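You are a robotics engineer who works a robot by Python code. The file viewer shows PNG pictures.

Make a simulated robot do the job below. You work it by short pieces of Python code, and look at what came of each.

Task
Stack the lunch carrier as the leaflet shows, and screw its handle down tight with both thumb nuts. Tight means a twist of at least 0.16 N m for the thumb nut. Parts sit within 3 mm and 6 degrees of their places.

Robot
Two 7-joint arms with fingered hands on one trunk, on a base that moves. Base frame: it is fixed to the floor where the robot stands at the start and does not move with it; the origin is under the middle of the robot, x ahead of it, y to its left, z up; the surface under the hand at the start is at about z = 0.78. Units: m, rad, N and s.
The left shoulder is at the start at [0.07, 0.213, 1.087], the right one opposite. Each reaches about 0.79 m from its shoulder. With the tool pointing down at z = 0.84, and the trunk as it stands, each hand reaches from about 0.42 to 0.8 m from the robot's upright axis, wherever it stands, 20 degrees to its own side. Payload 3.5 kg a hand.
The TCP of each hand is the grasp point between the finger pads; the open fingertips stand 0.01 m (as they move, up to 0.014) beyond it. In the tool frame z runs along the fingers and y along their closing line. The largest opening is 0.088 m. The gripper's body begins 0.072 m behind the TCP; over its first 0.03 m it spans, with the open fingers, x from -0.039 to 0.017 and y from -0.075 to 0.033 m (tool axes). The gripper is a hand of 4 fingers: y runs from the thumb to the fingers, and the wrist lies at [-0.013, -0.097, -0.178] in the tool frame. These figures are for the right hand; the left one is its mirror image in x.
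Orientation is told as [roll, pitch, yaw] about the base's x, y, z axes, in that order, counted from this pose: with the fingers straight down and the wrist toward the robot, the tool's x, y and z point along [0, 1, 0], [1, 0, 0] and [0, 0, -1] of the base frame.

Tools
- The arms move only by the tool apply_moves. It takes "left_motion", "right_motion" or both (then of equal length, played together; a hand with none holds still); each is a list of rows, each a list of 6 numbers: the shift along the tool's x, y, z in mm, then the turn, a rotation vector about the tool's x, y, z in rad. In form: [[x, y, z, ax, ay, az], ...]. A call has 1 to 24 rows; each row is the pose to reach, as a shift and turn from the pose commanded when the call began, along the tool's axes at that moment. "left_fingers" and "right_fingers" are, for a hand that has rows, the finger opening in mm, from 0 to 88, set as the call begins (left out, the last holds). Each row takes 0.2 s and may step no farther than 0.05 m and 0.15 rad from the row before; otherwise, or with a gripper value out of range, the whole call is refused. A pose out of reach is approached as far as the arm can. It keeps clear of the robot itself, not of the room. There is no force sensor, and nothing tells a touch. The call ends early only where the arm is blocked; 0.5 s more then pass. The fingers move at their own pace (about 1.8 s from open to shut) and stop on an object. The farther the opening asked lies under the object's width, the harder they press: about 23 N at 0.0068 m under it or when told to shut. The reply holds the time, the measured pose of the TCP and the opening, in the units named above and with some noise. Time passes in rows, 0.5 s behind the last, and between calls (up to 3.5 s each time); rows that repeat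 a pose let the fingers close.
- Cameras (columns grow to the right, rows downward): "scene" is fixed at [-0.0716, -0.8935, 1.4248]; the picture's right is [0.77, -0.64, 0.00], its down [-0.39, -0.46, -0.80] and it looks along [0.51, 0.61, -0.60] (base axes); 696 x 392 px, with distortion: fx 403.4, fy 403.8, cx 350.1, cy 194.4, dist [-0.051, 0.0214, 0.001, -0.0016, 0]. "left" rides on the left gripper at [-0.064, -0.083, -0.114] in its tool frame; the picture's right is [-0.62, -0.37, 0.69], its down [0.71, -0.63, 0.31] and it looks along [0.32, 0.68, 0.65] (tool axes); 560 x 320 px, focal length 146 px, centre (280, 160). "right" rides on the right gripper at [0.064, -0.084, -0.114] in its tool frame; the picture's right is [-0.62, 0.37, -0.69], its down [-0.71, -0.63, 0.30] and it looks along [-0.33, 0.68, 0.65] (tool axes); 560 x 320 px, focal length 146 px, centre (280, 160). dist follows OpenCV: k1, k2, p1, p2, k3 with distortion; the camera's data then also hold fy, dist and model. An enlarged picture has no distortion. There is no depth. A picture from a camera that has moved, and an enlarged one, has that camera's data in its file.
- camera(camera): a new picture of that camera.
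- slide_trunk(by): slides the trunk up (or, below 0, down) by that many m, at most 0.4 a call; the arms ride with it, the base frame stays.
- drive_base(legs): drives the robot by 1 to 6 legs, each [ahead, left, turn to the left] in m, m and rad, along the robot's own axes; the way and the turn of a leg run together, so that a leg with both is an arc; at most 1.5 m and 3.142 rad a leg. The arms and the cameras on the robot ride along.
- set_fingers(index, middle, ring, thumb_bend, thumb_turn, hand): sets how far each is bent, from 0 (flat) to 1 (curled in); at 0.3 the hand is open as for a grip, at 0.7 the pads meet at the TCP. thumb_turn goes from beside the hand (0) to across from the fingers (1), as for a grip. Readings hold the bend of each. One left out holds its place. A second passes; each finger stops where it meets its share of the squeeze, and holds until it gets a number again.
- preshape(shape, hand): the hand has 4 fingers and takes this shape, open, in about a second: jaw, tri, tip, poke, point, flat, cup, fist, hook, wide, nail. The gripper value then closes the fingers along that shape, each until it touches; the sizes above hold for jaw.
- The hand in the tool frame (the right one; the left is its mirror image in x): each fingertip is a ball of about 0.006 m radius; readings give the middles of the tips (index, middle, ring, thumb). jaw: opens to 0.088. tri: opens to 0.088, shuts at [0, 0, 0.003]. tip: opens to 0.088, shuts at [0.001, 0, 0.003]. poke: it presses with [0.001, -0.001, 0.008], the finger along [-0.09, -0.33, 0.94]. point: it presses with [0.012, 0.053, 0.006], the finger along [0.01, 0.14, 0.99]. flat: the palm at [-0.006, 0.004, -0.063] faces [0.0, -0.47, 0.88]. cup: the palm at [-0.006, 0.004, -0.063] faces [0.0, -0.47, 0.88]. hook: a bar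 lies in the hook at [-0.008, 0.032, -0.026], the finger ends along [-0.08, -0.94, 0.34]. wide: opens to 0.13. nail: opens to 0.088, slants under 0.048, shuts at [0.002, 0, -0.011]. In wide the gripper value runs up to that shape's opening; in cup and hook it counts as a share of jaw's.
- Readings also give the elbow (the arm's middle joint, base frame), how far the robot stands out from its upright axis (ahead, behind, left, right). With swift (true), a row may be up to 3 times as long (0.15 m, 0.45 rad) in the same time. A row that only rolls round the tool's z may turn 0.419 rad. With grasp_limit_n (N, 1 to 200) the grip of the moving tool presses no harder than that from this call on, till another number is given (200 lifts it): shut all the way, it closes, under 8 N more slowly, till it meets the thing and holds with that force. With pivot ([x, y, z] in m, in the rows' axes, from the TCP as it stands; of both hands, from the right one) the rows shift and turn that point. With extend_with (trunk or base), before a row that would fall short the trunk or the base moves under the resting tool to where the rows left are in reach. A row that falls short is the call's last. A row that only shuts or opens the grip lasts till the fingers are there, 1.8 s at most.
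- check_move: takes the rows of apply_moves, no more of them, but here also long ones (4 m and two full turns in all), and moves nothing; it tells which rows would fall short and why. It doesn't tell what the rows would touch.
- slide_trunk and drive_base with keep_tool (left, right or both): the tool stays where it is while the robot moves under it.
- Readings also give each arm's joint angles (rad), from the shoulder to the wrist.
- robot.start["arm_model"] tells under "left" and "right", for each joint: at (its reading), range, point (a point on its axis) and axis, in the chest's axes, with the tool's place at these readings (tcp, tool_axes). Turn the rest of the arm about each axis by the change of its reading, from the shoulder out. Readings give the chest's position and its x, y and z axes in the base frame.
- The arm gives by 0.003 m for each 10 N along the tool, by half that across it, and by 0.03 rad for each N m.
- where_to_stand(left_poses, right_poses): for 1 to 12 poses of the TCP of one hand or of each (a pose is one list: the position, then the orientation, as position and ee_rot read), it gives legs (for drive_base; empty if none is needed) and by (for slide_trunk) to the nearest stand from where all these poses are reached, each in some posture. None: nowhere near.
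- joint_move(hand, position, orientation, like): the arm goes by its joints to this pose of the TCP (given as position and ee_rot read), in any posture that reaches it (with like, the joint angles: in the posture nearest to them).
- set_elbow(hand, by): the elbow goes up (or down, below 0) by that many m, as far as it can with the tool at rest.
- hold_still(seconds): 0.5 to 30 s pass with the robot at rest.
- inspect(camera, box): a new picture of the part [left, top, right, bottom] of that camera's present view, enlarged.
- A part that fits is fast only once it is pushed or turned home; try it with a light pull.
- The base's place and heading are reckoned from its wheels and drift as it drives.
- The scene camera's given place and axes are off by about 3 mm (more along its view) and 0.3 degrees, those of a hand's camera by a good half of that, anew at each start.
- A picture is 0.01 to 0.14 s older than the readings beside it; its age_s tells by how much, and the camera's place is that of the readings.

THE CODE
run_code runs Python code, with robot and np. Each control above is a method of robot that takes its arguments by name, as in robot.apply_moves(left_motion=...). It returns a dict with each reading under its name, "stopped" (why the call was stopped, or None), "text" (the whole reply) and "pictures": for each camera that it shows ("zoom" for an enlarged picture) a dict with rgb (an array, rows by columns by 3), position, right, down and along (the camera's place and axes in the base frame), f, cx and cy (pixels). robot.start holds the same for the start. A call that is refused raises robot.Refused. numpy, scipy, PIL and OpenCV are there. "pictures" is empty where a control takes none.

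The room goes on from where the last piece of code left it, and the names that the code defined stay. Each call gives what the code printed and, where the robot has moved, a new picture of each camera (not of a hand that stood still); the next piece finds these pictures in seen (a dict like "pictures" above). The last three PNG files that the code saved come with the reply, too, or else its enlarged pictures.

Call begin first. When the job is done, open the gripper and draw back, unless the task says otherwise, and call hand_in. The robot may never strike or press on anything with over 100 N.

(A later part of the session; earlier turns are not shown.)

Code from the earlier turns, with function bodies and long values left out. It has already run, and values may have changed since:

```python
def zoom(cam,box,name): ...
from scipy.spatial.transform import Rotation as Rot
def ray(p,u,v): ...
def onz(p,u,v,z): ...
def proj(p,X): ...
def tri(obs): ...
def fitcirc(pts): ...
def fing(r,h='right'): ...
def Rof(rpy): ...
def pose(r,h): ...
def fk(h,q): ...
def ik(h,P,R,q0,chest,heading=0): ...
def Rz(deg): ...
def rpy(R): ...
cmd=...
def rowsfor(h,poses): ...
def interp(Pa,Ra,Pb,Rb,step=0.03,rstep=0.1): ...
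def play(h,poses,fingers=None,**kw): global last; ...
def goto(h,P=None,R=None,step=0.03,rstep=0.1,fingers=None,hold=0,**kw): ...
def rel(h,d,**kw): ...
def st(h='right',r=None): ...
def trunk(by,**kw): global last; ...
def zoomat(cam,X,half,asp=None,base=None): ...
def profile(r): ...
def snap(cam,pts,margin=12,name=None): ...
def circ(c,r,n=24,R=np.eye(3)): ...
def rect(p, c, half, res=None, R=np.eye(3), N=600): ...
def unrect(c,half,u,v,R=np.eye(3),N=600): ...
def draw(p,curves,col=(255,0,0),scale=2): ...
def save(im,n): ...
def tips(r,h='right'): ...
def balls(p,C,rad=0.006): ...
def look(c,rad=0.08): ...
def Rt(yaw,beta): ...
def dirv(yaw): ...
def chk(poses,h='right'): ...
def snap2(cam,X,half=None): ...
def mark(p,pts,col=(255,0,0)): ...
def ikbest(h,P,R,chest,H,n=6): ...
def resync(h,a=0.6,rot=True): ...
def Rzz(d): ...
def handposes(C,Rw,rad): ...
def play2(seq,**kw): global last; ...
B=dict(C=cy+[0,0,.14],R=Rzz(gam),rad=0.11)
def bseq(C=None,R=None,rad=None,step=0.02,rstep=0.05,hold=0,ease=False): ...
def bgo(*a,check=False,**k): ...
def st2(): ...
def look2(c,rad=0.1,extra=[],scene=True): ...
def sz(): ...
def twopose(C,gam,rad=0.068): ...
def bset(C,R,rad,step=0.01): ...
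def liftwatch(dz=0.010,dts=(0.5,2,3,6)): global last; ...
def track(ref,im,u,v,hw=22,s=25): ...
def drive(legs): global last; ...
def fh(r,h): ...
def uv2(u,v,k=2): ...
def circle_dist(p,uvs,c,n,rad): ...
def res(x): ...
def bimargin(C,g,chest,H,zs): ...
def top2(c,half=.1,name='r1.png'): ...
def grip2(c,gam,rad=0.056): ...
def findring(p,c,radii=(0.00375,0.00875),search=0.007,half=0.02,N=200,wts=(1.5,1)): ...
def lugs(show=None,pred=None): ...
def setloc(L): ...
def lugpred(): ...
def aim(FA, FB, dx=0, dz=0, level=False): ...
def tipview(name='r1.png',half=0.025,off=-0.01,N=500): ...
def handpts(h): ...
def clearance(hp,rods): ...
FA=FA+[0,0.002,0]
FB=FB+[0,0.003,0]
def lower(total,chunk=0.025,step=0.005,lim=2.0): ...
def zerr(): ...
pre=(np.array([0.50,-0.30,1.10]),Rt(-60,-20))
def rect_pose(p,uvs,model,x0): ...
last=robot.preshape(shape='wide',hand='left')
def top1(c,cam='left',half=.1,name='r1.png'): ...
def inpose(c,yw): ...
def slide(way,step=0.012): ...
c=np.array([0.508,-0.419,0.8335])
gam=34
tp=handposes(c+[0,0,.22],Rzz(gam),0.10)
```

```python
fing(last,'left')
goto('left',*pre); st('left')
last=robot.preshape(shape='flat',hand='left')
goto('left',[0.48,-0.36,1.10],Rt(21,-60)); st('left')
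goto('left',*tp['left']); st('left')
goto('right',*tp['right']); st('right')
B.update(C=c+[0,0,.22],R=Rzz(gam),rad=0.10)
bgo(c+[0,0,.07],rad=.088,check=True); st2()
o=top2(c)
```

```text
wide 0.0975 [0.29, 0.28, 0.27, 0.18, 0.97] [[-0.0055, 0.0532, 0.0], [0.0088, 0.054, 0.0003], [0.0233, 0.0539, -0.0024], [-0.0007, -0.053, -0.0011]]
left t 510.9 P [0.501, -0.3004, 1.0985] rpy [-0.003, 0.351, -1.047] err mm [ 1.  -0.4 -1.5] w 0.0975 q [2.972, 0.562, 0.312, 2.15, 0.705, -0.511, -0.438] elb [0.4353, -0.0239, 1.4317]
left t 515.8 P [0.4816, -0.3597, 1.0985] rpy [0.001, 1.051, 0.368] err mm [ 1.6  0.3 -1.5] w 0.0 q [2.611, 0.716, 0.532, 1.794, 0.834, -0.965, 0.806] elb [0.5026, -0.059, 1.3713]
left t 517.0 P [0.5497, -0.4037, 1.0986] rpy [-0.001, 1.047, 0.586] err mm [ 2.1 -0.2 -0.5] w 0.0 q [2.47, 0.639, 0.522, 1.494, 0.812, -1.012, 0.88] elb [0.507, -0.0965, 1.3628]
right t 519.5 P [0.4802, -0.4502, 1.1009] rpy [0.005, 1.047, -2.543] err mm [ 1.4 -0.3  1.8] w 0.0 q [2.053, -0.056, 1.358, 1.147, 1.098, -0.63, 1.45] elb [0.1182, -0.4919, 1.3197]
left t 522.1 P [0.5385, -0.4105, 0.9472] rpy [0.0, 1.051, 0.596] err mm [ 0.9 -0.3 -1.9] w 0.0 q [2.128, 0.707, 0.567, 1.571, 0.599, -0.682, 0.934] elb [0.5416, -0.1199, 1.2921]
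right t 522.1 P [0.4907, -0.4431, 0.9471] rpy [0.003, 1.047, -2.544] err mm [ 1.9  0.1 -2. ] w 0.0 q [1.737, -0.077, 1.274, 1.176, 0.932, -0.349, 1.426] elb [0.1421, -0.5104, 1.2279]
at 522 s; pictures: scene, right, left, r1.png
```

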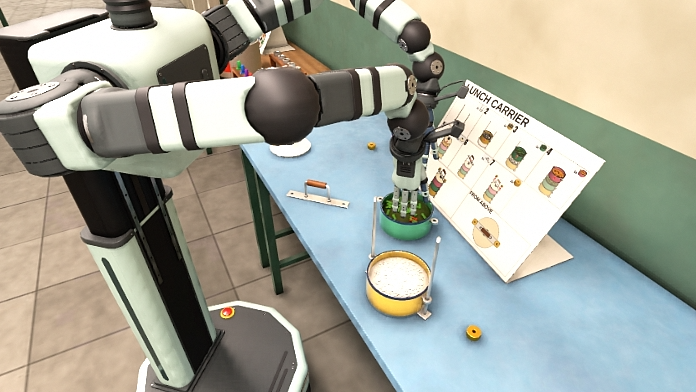

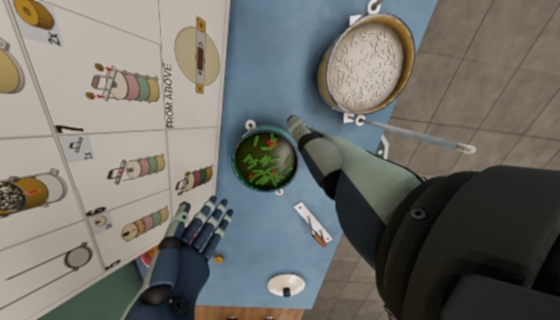

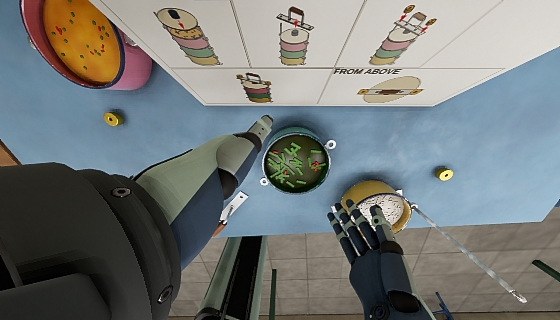

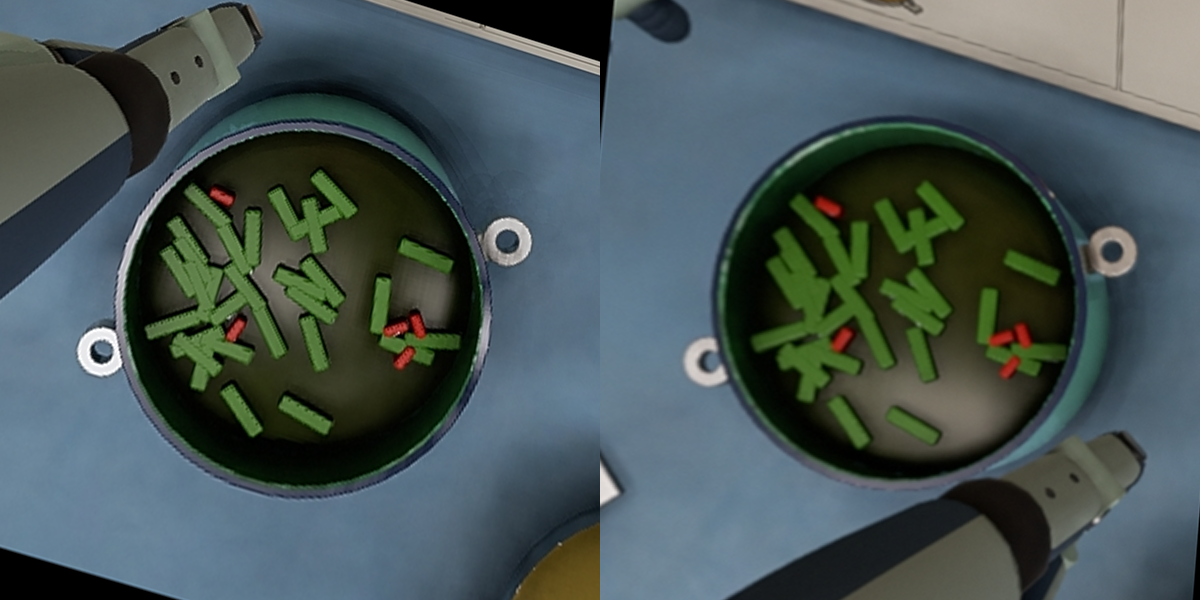

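```python
c=np.array([0.506,-0.4197,0.8335]); gam=35.2
grip2(c,gam)
B['L']=[np.array([0,0,-0.006])+dirv(70)*0.072,np.array([0,0,-0.006])-dirv(70)*0.072]
L=lugs(show='r2.png'); print(lugpred())
```

```text
left t 528.0 P [0.5136, -0.4285, 0.8784] rpy [0.002, 1.036, 0.615] err mm [ 4.3  0.3 -0.7] w 0.0808 q [1.927, 0.656, 0.642, 1.553, 0.532, -0.527, 0.984] elb [0.5455, -0.1507, 1.2475]
right t 528.0 P [0.5098, -0.4295, 0.8775] rpy [-0.001, 1.028, -2.532] err mm [-3.6 -3.7 -1.6] w 0.0807 q [1.597, -0.234, 1.157, 0.944, 0.848, -0.365, 1.358] elb [0.1698, -0.4776, 1.1812]
left t 529.5 P [0.5154, -0.4263, 0.8893] rpy [0.008, 1.027, 0.62] err mm [ 6.1  2.5 -1.8] w 0.0 q [1.963, 0.665, 0.637, 1.574, 0.557, -0.536, 0.99] elb [0.5485, -0.1424, 1.2563]
right t 529.5 P [0.5095, -0.4295, 0.8883] rpy [0.0, 1.02, -2.531] err mm [-3.9 -3.7 -2.8] w 0.0 q [1.625, -0.225, 1.169, 0.967, 0.869, -0.37, 1.368] elb [0.1718, -0.4768, 1.19]
[56.4 59.1 57.4] [60.4 62.2 60. ]
t 529.5 A [ 0.4859 -0.3516  0.8412] B [ 0.5253 -0.4877  0.8399] len 0.1417 yaw 16.17 A-B dz 1.3
[array([ 0.4871, -0.3502,  0.8395]), array([ 0.5249, -0.4892,  0.8395])]
at 529 s; pictures: scene, right, left, r2.png
```

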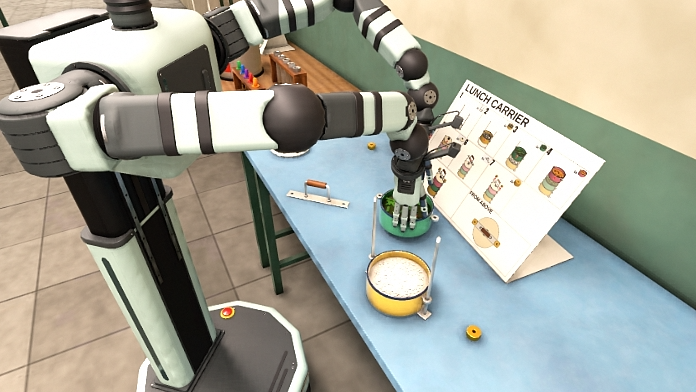

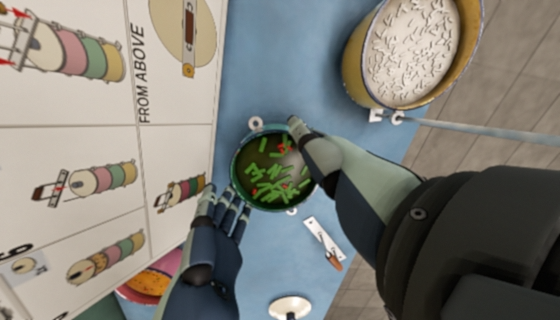

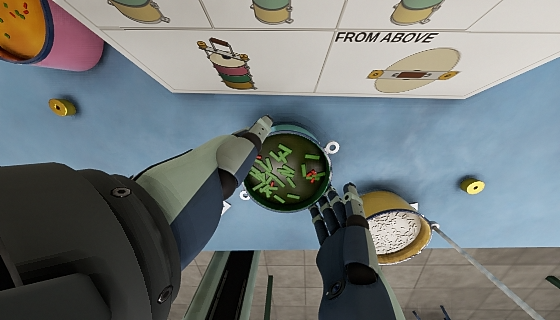

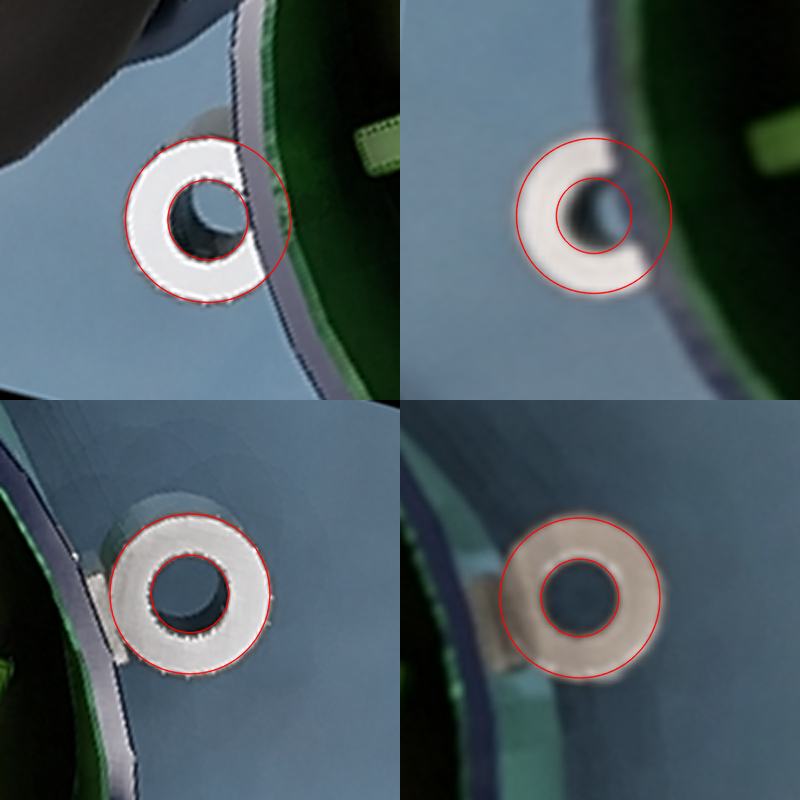

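```python
setloc(L)
bgo(B['C']+[0,0,.03],step=0.006,hold=2); L=lugs(); setloc(L); print(B['L'])
bgo(B['C']+[-0.01,0,.08],step=0.01,hold=2); L=lugs(); setloc(L); print(B['L'])
bgo([0.49,-0.425,1.06],step=0.01,hold=2,check=True); L=lugs(show='r2.png'); setloc(L); print(B['L']); st2()
```

```text
t 531.4 A [ 0.487  -0.3528  0.8738] B [ 0.5272 -0.488   0.8678] len 0.1412 yaw 16.57 A-B dz 6.0
[array([ 0.023 ,  0.0656, -0.0017]), array([-0.022 , -0.068 , -0.0077])]
t 534.1 A [ 0.477  -0.3519  0.9512] B [ 0.5163 -0.4882  0.9495] len 0.1419 yaw 16.10 A-B dz 1.7
[array([ 0.0235,  0.0664, -0.0043]), array([-0.0229, -0.0677, -0.006 ])]
t 537.2 A [ 0.4697 -0.3599  1.0566] B [ 0.5102 -0.494   1.0558] len 0.1402 yaw 16.83 A-B dz 0.8
[array([ 0.0209,  0.0649, -0.0034]), array([-0.0232, -0.0681, -0.0042])]
left t 537.2 P [0.4994, -0.4326, 1.1027] rpy [0.008, 1.023, 0.621] err mm [ 6.1  1.5 -2.9] w 0.0806 q [2.457, 0.611, 0.677, 1.609, 0.834, -0.908, 1.073] elb [0.5009, -0.1088, 1.3678]
right t 537.2 P [0.4938, -0.4354, 1.103] rpy [-0.001, 1.018, -2.534] err mm [-3.6 -4.3 -2.6] w 0.0 q [2.077, -0.164, 1.326, 1.021, 1.126, -0.698, 1.417] elb [0.1391, -0.4635, 1.3185]
at 537 s; pictures: scene, right, left, r2.png
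```

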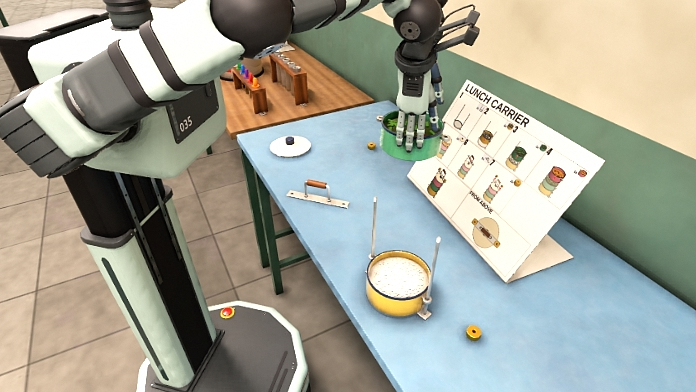

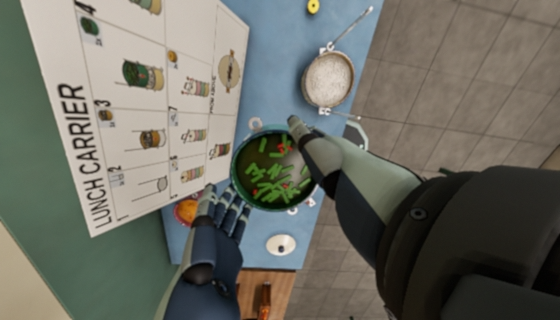

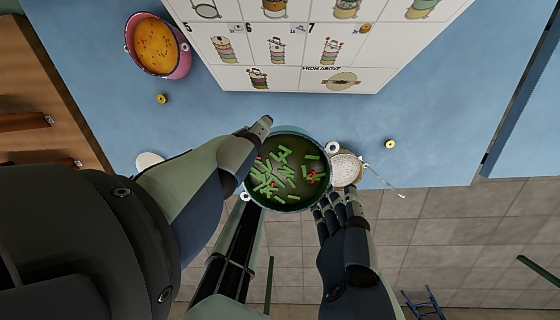

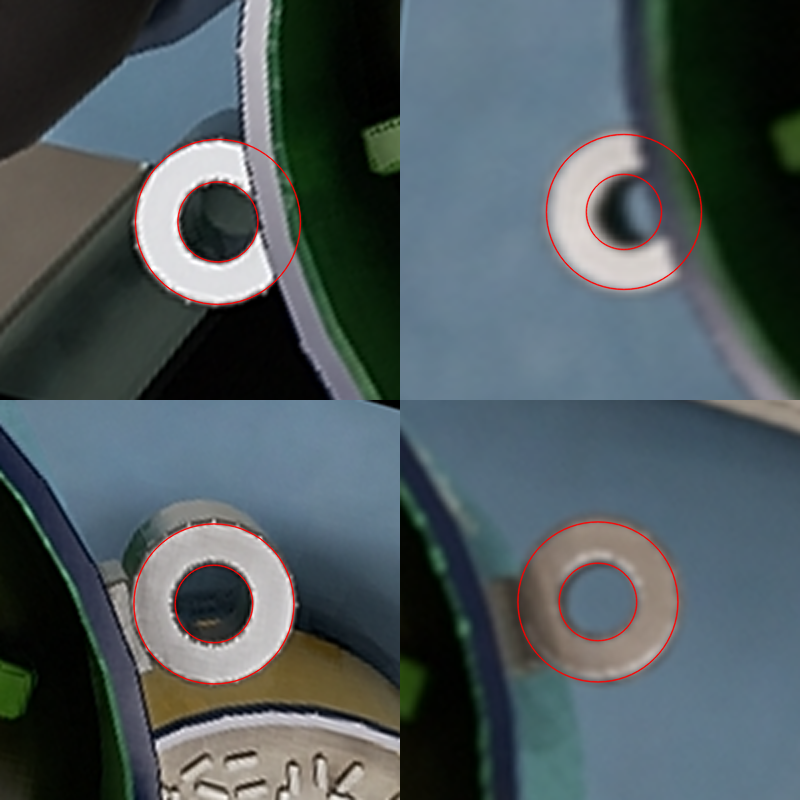

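```python
C,R=aim(FA,FB,dx=-0.02,dz=0); print(C,np.degrees(np.arctan2(R[1,0],R[0,0])))
bgo([C[0],C[1],1.06],R,step=0.01,hold=2,check=True); st2()
L=lugs(); setloc(L)
ims=[]
for cc in (FA,FB):
    ims.append(np.hstack([rect(zoomat(cam,cc,27 if cam!='scene' else 30),cc,0.025,N=400) for cam in ('left','right','scene')]))
save(np.vstack(ims),'r1.png')
```

```text
[ 0.3229 -0.5523  0.9856] 18.7882741773914
left t 542.6 P [0.3273, -0.5629, 1.1053] rpy [-0.001, 1.021, 0.331] err mm [ 3.7 -1.  -0.3] w 0.0806 q [2.258, 0.117, 0.913, 1.319, 0.7, -0.993, 1.222] elb [0.4218, -0.2416, 1.3595]
right t 542.6 P [0.3196, -0.5633, 1.1024] rpy [-0.002, 1.019, -2.819] err mm [-8.7 -3.1 -3.2] w 0.0807 q [2.082, 0.541, 1.422, 1.689, 1.23, -0.471, 1.587] elb [-0.0358, -0.5719, 1.3131]
t 542.6 A [ 0.3229 -0.4787  1.0514] B [ 0.3198 -0.622   1.0547] len 0.1433 yaw -1.24 A-B dz -3.3
at 543 s; pictures: scene, right, left, r1.png
```

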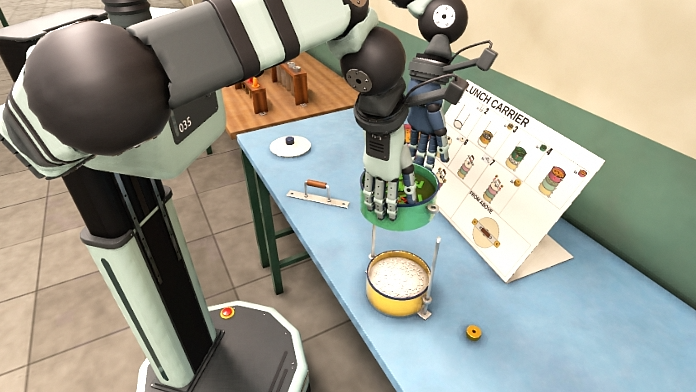

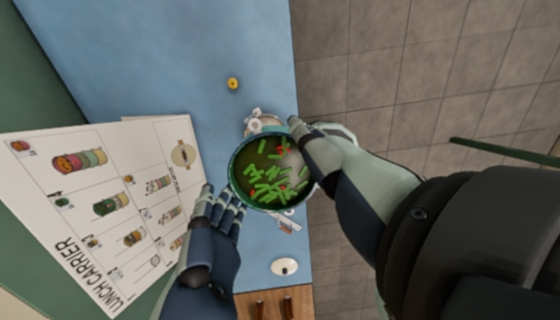

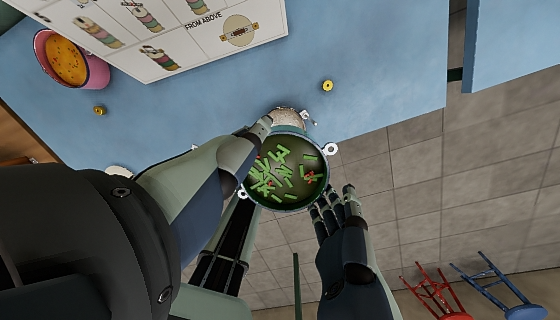

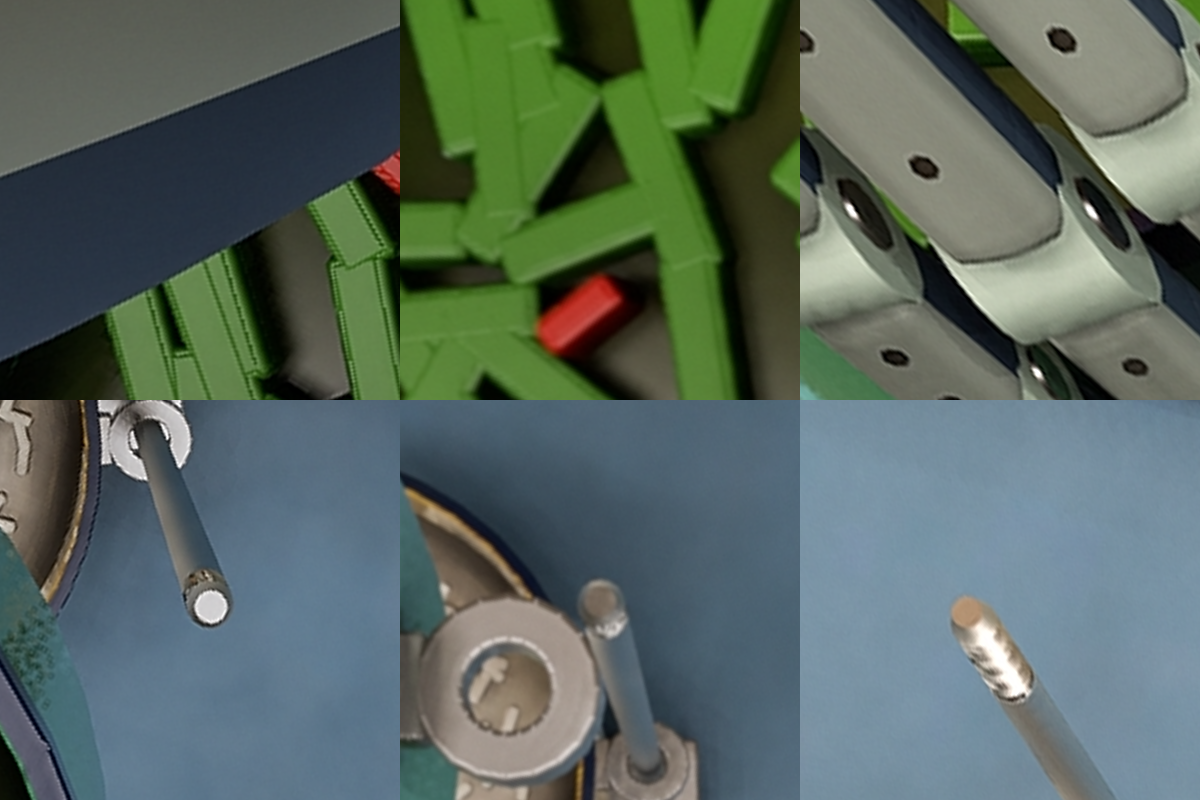

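```python
C,R=aim(FA,FB,dx=-0.02,dz=0); print(C,np.degrees(np.arctan2(R[1,0],R[0,0])))
print(clearance(handposes(C,R,0.068),[FA,FB]))
bgo([C[0],C[1],1.05],R,step=0.005)
bgo(C,R,step=0.008,hold=2,check=True); st2(); print(zerr())
L=lugs(); setloc(L)
ps=tipview()
```

```text
[ 0.324  -0.556   0.9887] 20.445506415064337
{'left': [0.101, 0.124], 'right': [0.138, 0.119]}
left t 546.4 P [0.3315, -0.5647, 1.0329] rpy [0.007, 1.021, 0.365] err mm [ 6.6  0.9 -1.4] w 0.0806 q [2.122, 0.138, 0.904, 1.375, 0.654, -0.822, 1.237] elb [0.4413, -0.2557, 1.3264]
right t 546.4 P [0.3228, -0.5686, 1.0328] rpy [-0.008, 1.021, -2.79] err mm [-6.8 -4.8 -1.5] w 0.0807 q [1.948, 0.564, 1.353, 1.731, 1.112, -0.344, 1.545] elb [-0.0301, -0.5838, 1.2771]
[-1.4, -1.5]
t 546.4 A [ 0.3218 -0.4856  0.9797] B [ 0.3249 -0.6271  0.9842] len 0.1416 yaw 1.25 A-B dz -4.6
at 546 s; pictures: scene, right, left, r1.png
```

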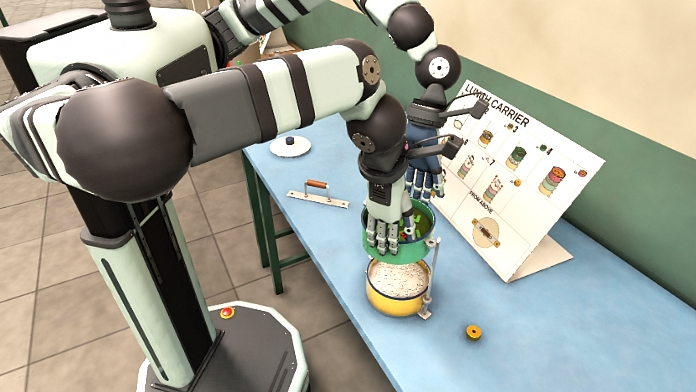

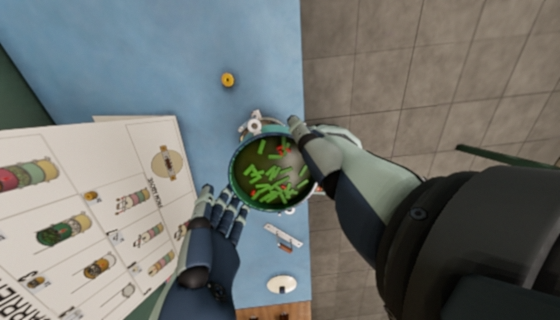

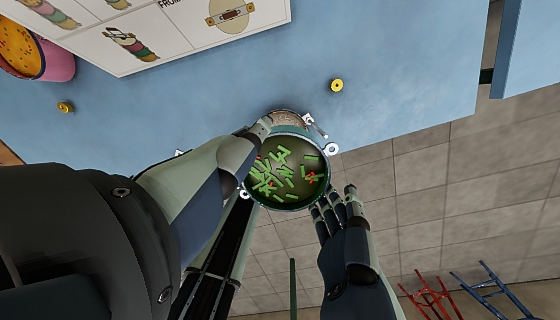

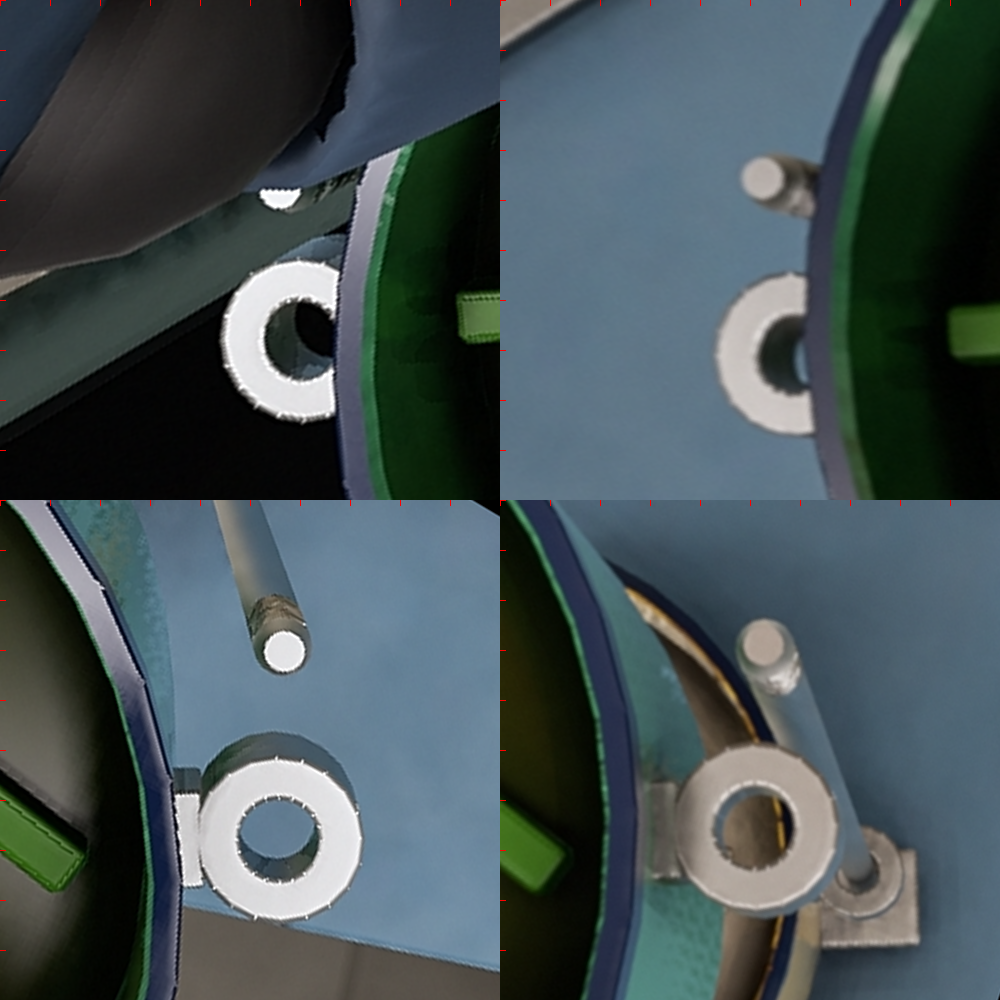

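```python
def tv(ps,c,uvl,uvr,off=-0.01,half=0.025,N=500):
    obs=[]
    for cam,uv in (('left',uvl),('right',uvr)):
        p=ps[cam,tuple(c)]; cc=c+[off,0,0]
        X=cc+np.array([(N/2-uv[1])*2*half/N,(N/2-uv[0])*2*half/N,0])
        obs.append((p,*proj(p,X)[0]))
    return tri(obs)
tA=tv(ps,FA,(280,190),(265,178)); lA=tv(ps,FA,(303,340),(298,353))
tB=tv(ps,FB,(285,151),(264,143)); lB=tv(ps,FB,(280,339),(256,327))
for x in (tA,lA,tB,lB): print(x)
print(tA[0]-lA[0],tB[0]-lB[0], np.linalg.norm(tA[0]-tB[0]),np.linalg.norm(lA[0]-lB[0]))
print([ps[cam]['position'] for cam in ('left','right')])
```

```text
(array([ 0.3385, -0.4867,  0.9841]), [array([-1. ,  1.3]), array([-0.8, -1.4])])
(array([ 0.3219, -0.4862,  0.98  ]), [array([-0.8,  1.1]), array([-0.7, -1.3])])
(array([ 0.3432, -0.6278,  0.9841]), [array([-3. ,  3.1]), array([-2.9, -3.3])])
(array([ 0.325 , -0.6272,  0.9848]), [array([-3.2,  3.2]), array([-3. , -3.6])])
[ 0.0166 -0.0004  0.0041] [ 0.0183 -0.0006 -0.0008] 0.14124188615343747 0.14106159101610624
[array([ 0.4045, -0.6093,  1.1635]), array([ 0.2946, -0.647 ,  1.1629])]
at 546 s; pictures: none, as the robot has not moved
```

```python
Rn=Rot.from_euler('z',0.68,degrees=True).as_matrix()@Rot.from_euler('x',1.9,degrees=True).as_matrix()@B['R']
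bgo(B['C']+[0,0,.012],Rn,step=0.004)
bgo(B['C']+[0.0178,-0.0005,0],step=0.004,hold=3); print(zerr())
L=lugs(); setloc(L)
ps=tipview(off=0)
```

```text
[-1.9, -1.9]
t 549.3 A [ 0.3382 -0.4845  0.9955] B [ 0.3426 -0.6273  0.9923] len 0.1429 yaw 1.75 A-B dz 3.2
at 549 s; pictures: scene, right, left, r1.png
```

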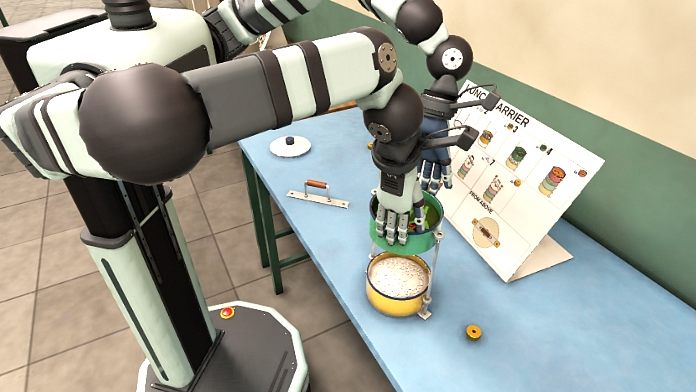

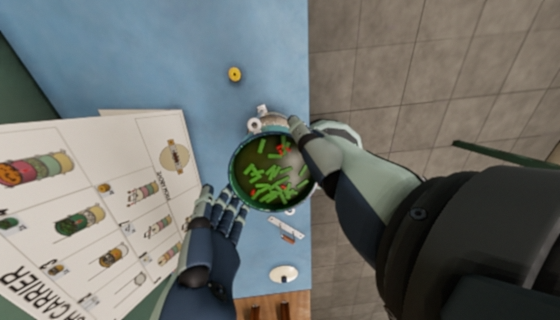

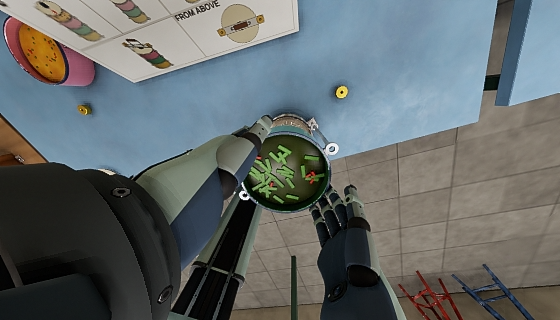

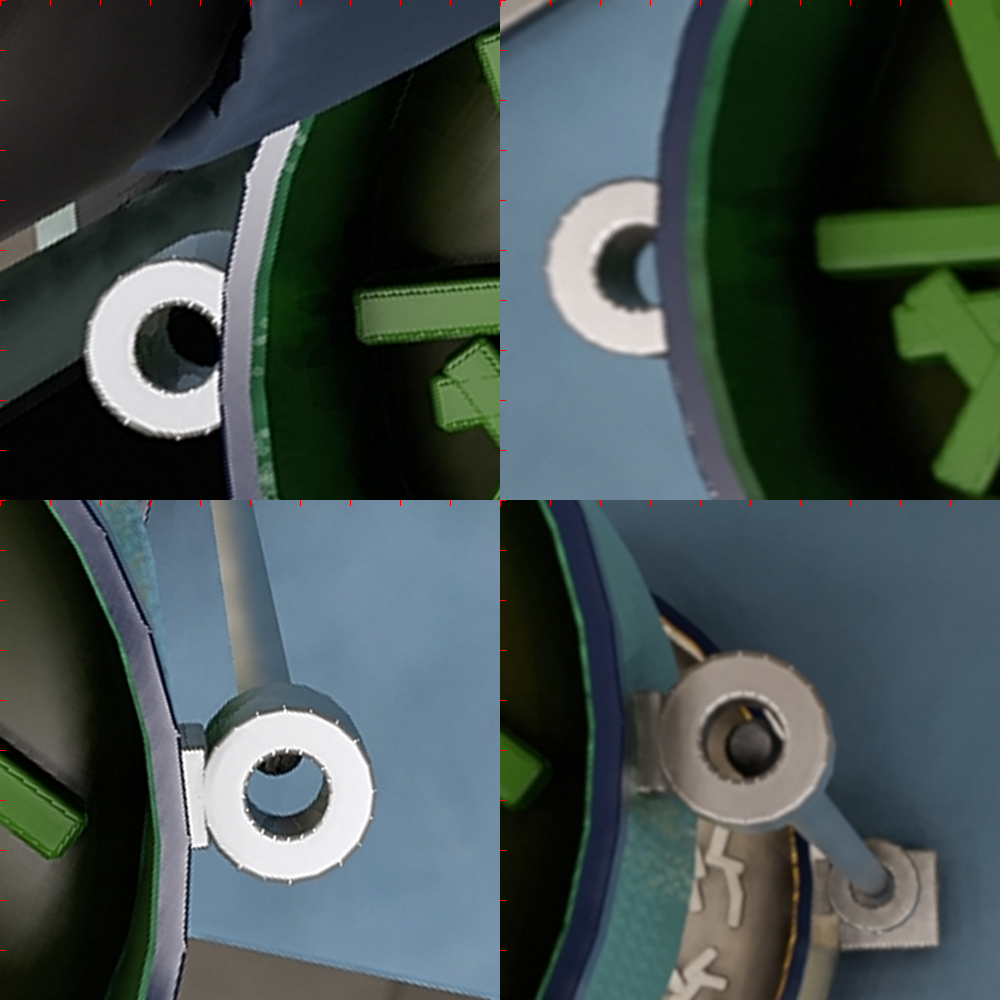

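```python
tB2=tv(ps,FB,(279,252),(254,245),off=0); lB2=tv(ps,FB,(288,294),(245,237),off=0)
lA2=tv(ps,FA,(177,348),(136,267),off=0)
print(tB2,lB2,lA2); print(tB2[0]-lB2[0]); print('tipA est - lugA',tB2[0]+(tA[0]-tB[0])-lA2[0])
print((tA[0]-tB[0]),lA2[0]-lB2[0])
```

```text
(array([ 0.3433, -0.6271,  0.9844]), [array([-3.3,  3.5]), array([-3.4, -3.9])]) (array([ 0.3428, -0.6274,  0.9925]), [array([-3.3,  3.4]), array([-3.4, -3.9])]) (array([ 0.3383, -0.4846,  0.9954]), [array([-0.8,  1.1]), array([-0.7, -1.1])])
[ 0.0006  0.0003 -0.0081]
tipA est - lugA [ 0.0003 -0.0014 -0.011 ]
[-0.0047  0.1412  0.0001] [-0.0045  0.1428  0.0029]
at 549 s; pictures: none, as the robot has not moved
```

```python
bgo(B['C']+[0.0004,0.0004,0],hold=1)
bgo(B['C']-[0,0,.008],step=0.0015,hold=2); print(zerr())
L=lugs()
ps=tipview(off=0)
```

```text
[-2.2, -2.6]
t 552.3 A [ 0.337  -0.4838  0.9866] B [ 0.3418 -0.6263  0.9839] len 0.1426 yaw 1.95 A-B dz 2.6
at 552 s; pictures: scene, right, left, r1.png
```

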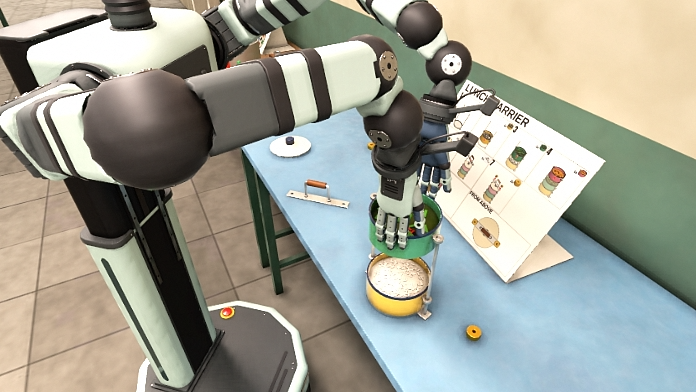

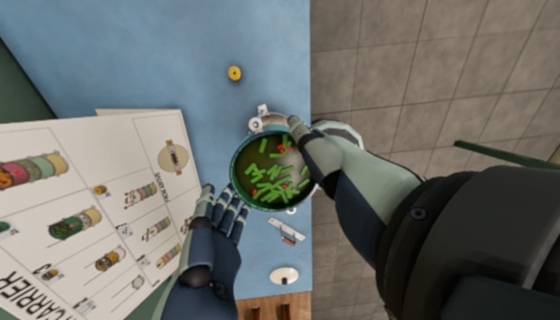

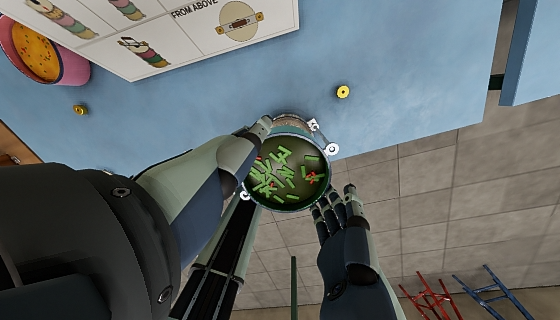

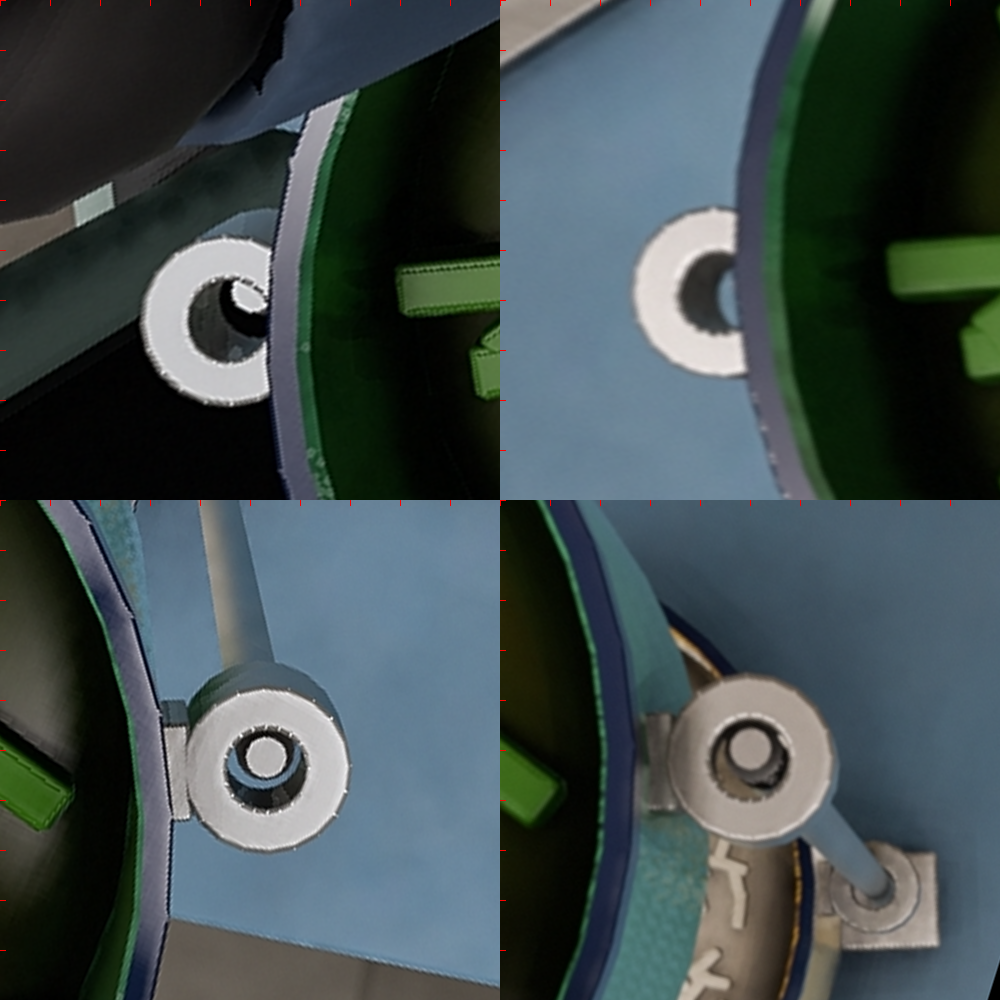

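```python
bgo(B['C']+[0.0008,0.0,0])
ok=lower(0.016,chunk=0.008,step=0.002,lim=0.5)
if ok: ok=lower(0.04,chunk=0.02,step=0.004,lim=0.5)
print(B['C'])
L=lugs(show='r2.png')
s=zoomat('scene',np.array([0.342,-0.555,0.88]),70); save(s['rgb'],'r1.png')
```

```text
0.008 0.9847 [-2.2, -3.1] | 0.016 0.9767 [-1.2, -2.6] | 0.02 0.9567 [-0.2, -1.5] | 0.04 0.9367 [-1.1, -1.8] | [ 0.343  -0.5561  0.9367]
t 558.7 A [ 0.339  -0.4864  0.9354] B [ 0.3441 -0.6272  0.929 ] len 0.1410 yaw 2.08 A-B dz 6.4
at 559 s; pictures: scene, right, left, r2.png, r1.png
```

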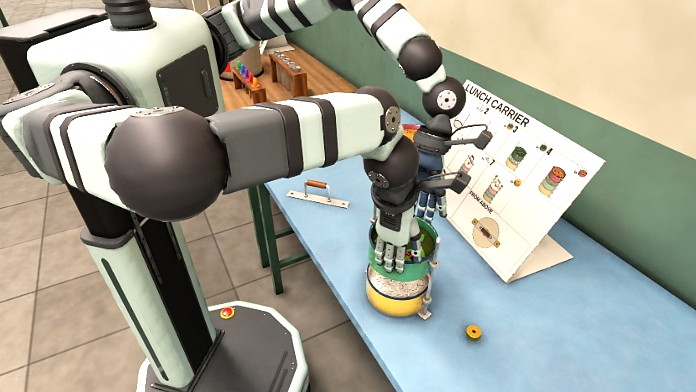

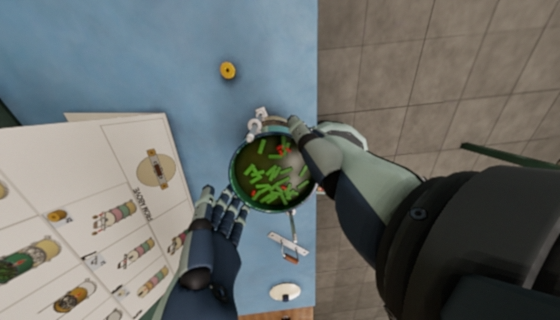

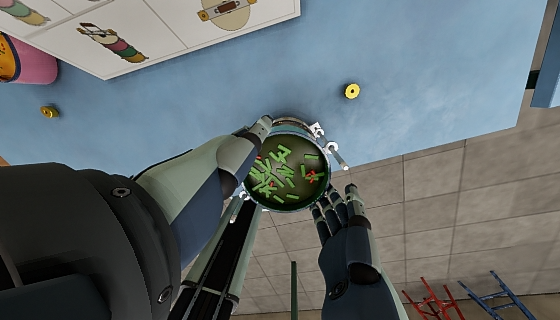

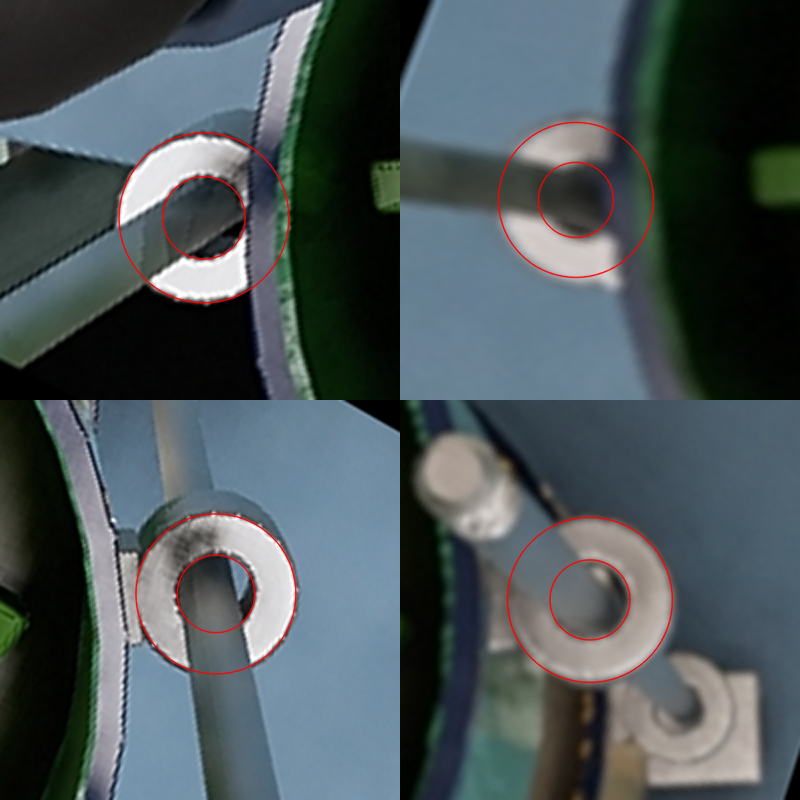

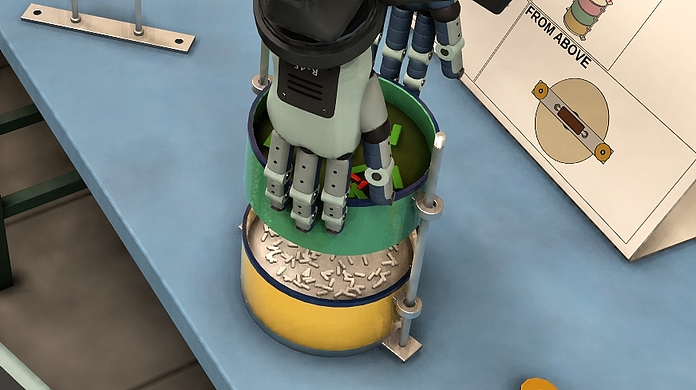

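```python
bgo(B['C'],Rot.from_euler('x',-1.9,degrees=True).as_matrix()@B['R'])
ok=lower(0.036,chunk=0.018,step=0.004,lim=0.7)
if ok: ok=lower(0.018,chunk=0.003,step=0.0015,lim=0.7)
print(B['C'])
L=lugs(show='r2.png')
s=zoomat('scene',np.array([0.342,-0.555,0.86]),60); save(s['rgb'],'r1.png')
```

```text
0.018 0.9187 [-1.3, -4.3] | 0.036 0.9007 [-2.8, -4.2] | 0.003 0.8977 [-0.9, -3.2] | 0.006 0.8947 [-1.4, -3.8] | 0.009 0.8917 [-0.9, -3.5] | 0.012 0.8887 [-0.4, -1.4] | 0.015 0.8857 [0.0, -0.7] | 0.018 0.8827 [1.5, 0.3] | RESIST
[ 0.343  -0.5561  0.8827]
t 568.0 A [ 0.3392 -0.4829  0.88  ] B [ 0.344  -0.6261  0.8802] len 0.1433 yaw 1.88 A-B dz -0.2
at 568 s; pictures: scene, right, left, r2.png, r1.png
```

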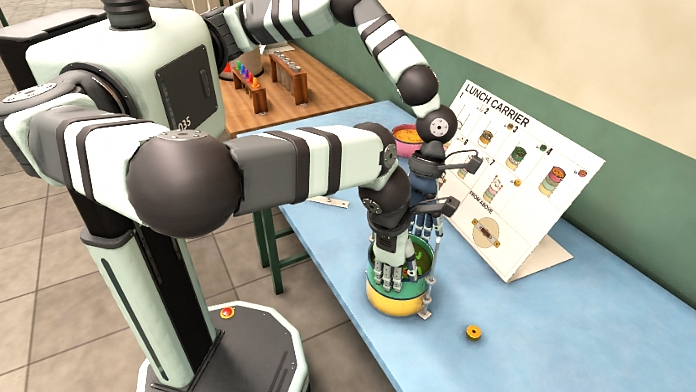

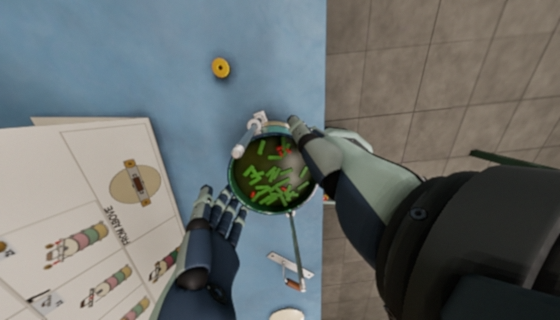

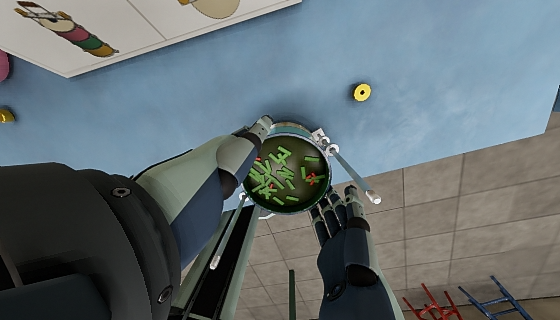

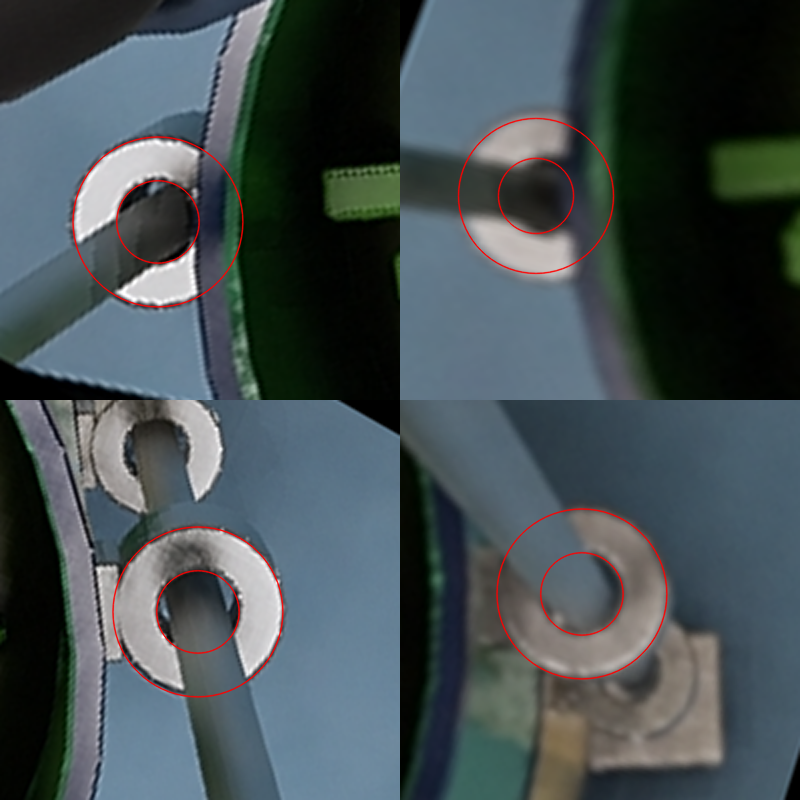

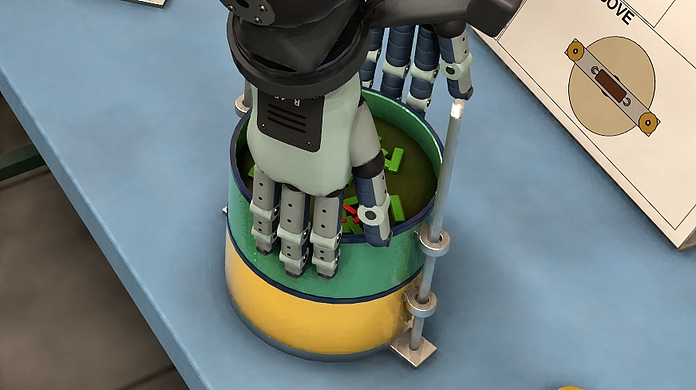

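```python
bgo(B['C']+[0,0,.003],rad=0.064,step=0.002)
bgo(rad=0.085,step=0.005,hold=1)
print(clearance(handposes(B['C'],B['R'],0.085),[FA,FB]))
bgo([B['C'][0],B['C'][1],1.053],step=0.015,hold=1,check=True); st2()
s=zoomat('scene',np.array([0.342,-0.555,0.87]),60); save(s['rgb'],'r1.png')
o=top2(np.array([0.342,-0.555,0.886]),name='r2.png')
```

```text
{'left': [0.047, 0.091], 'right': [0.09, 0.049]}
left t 574.5 P [0.3718, -0.5543, 1.0986] rpy [0.005, 1.049, 0.374] err mm [0.7 0.9 0.1] w 0.0806 q [2.238, 0.188, 0.846, 1.3, 0.672, -1.014, 1.173] elb [0.4437, -0.2314, 1.3513]
right t 574.5 P [0.3205, -0.574, 1.098] rpy [-0.001, 1.049, -2.778] err mm [-1.2  0.3 -0.6] w 0.0806 q [2.073, 0.565, 1.382, 1.66, 1.182, -0.49, 1.506] elb [-0.0406, -0.5751, 1.3102]
at 574 s; pictures: scene, right, left, r1.png, r2.png
```

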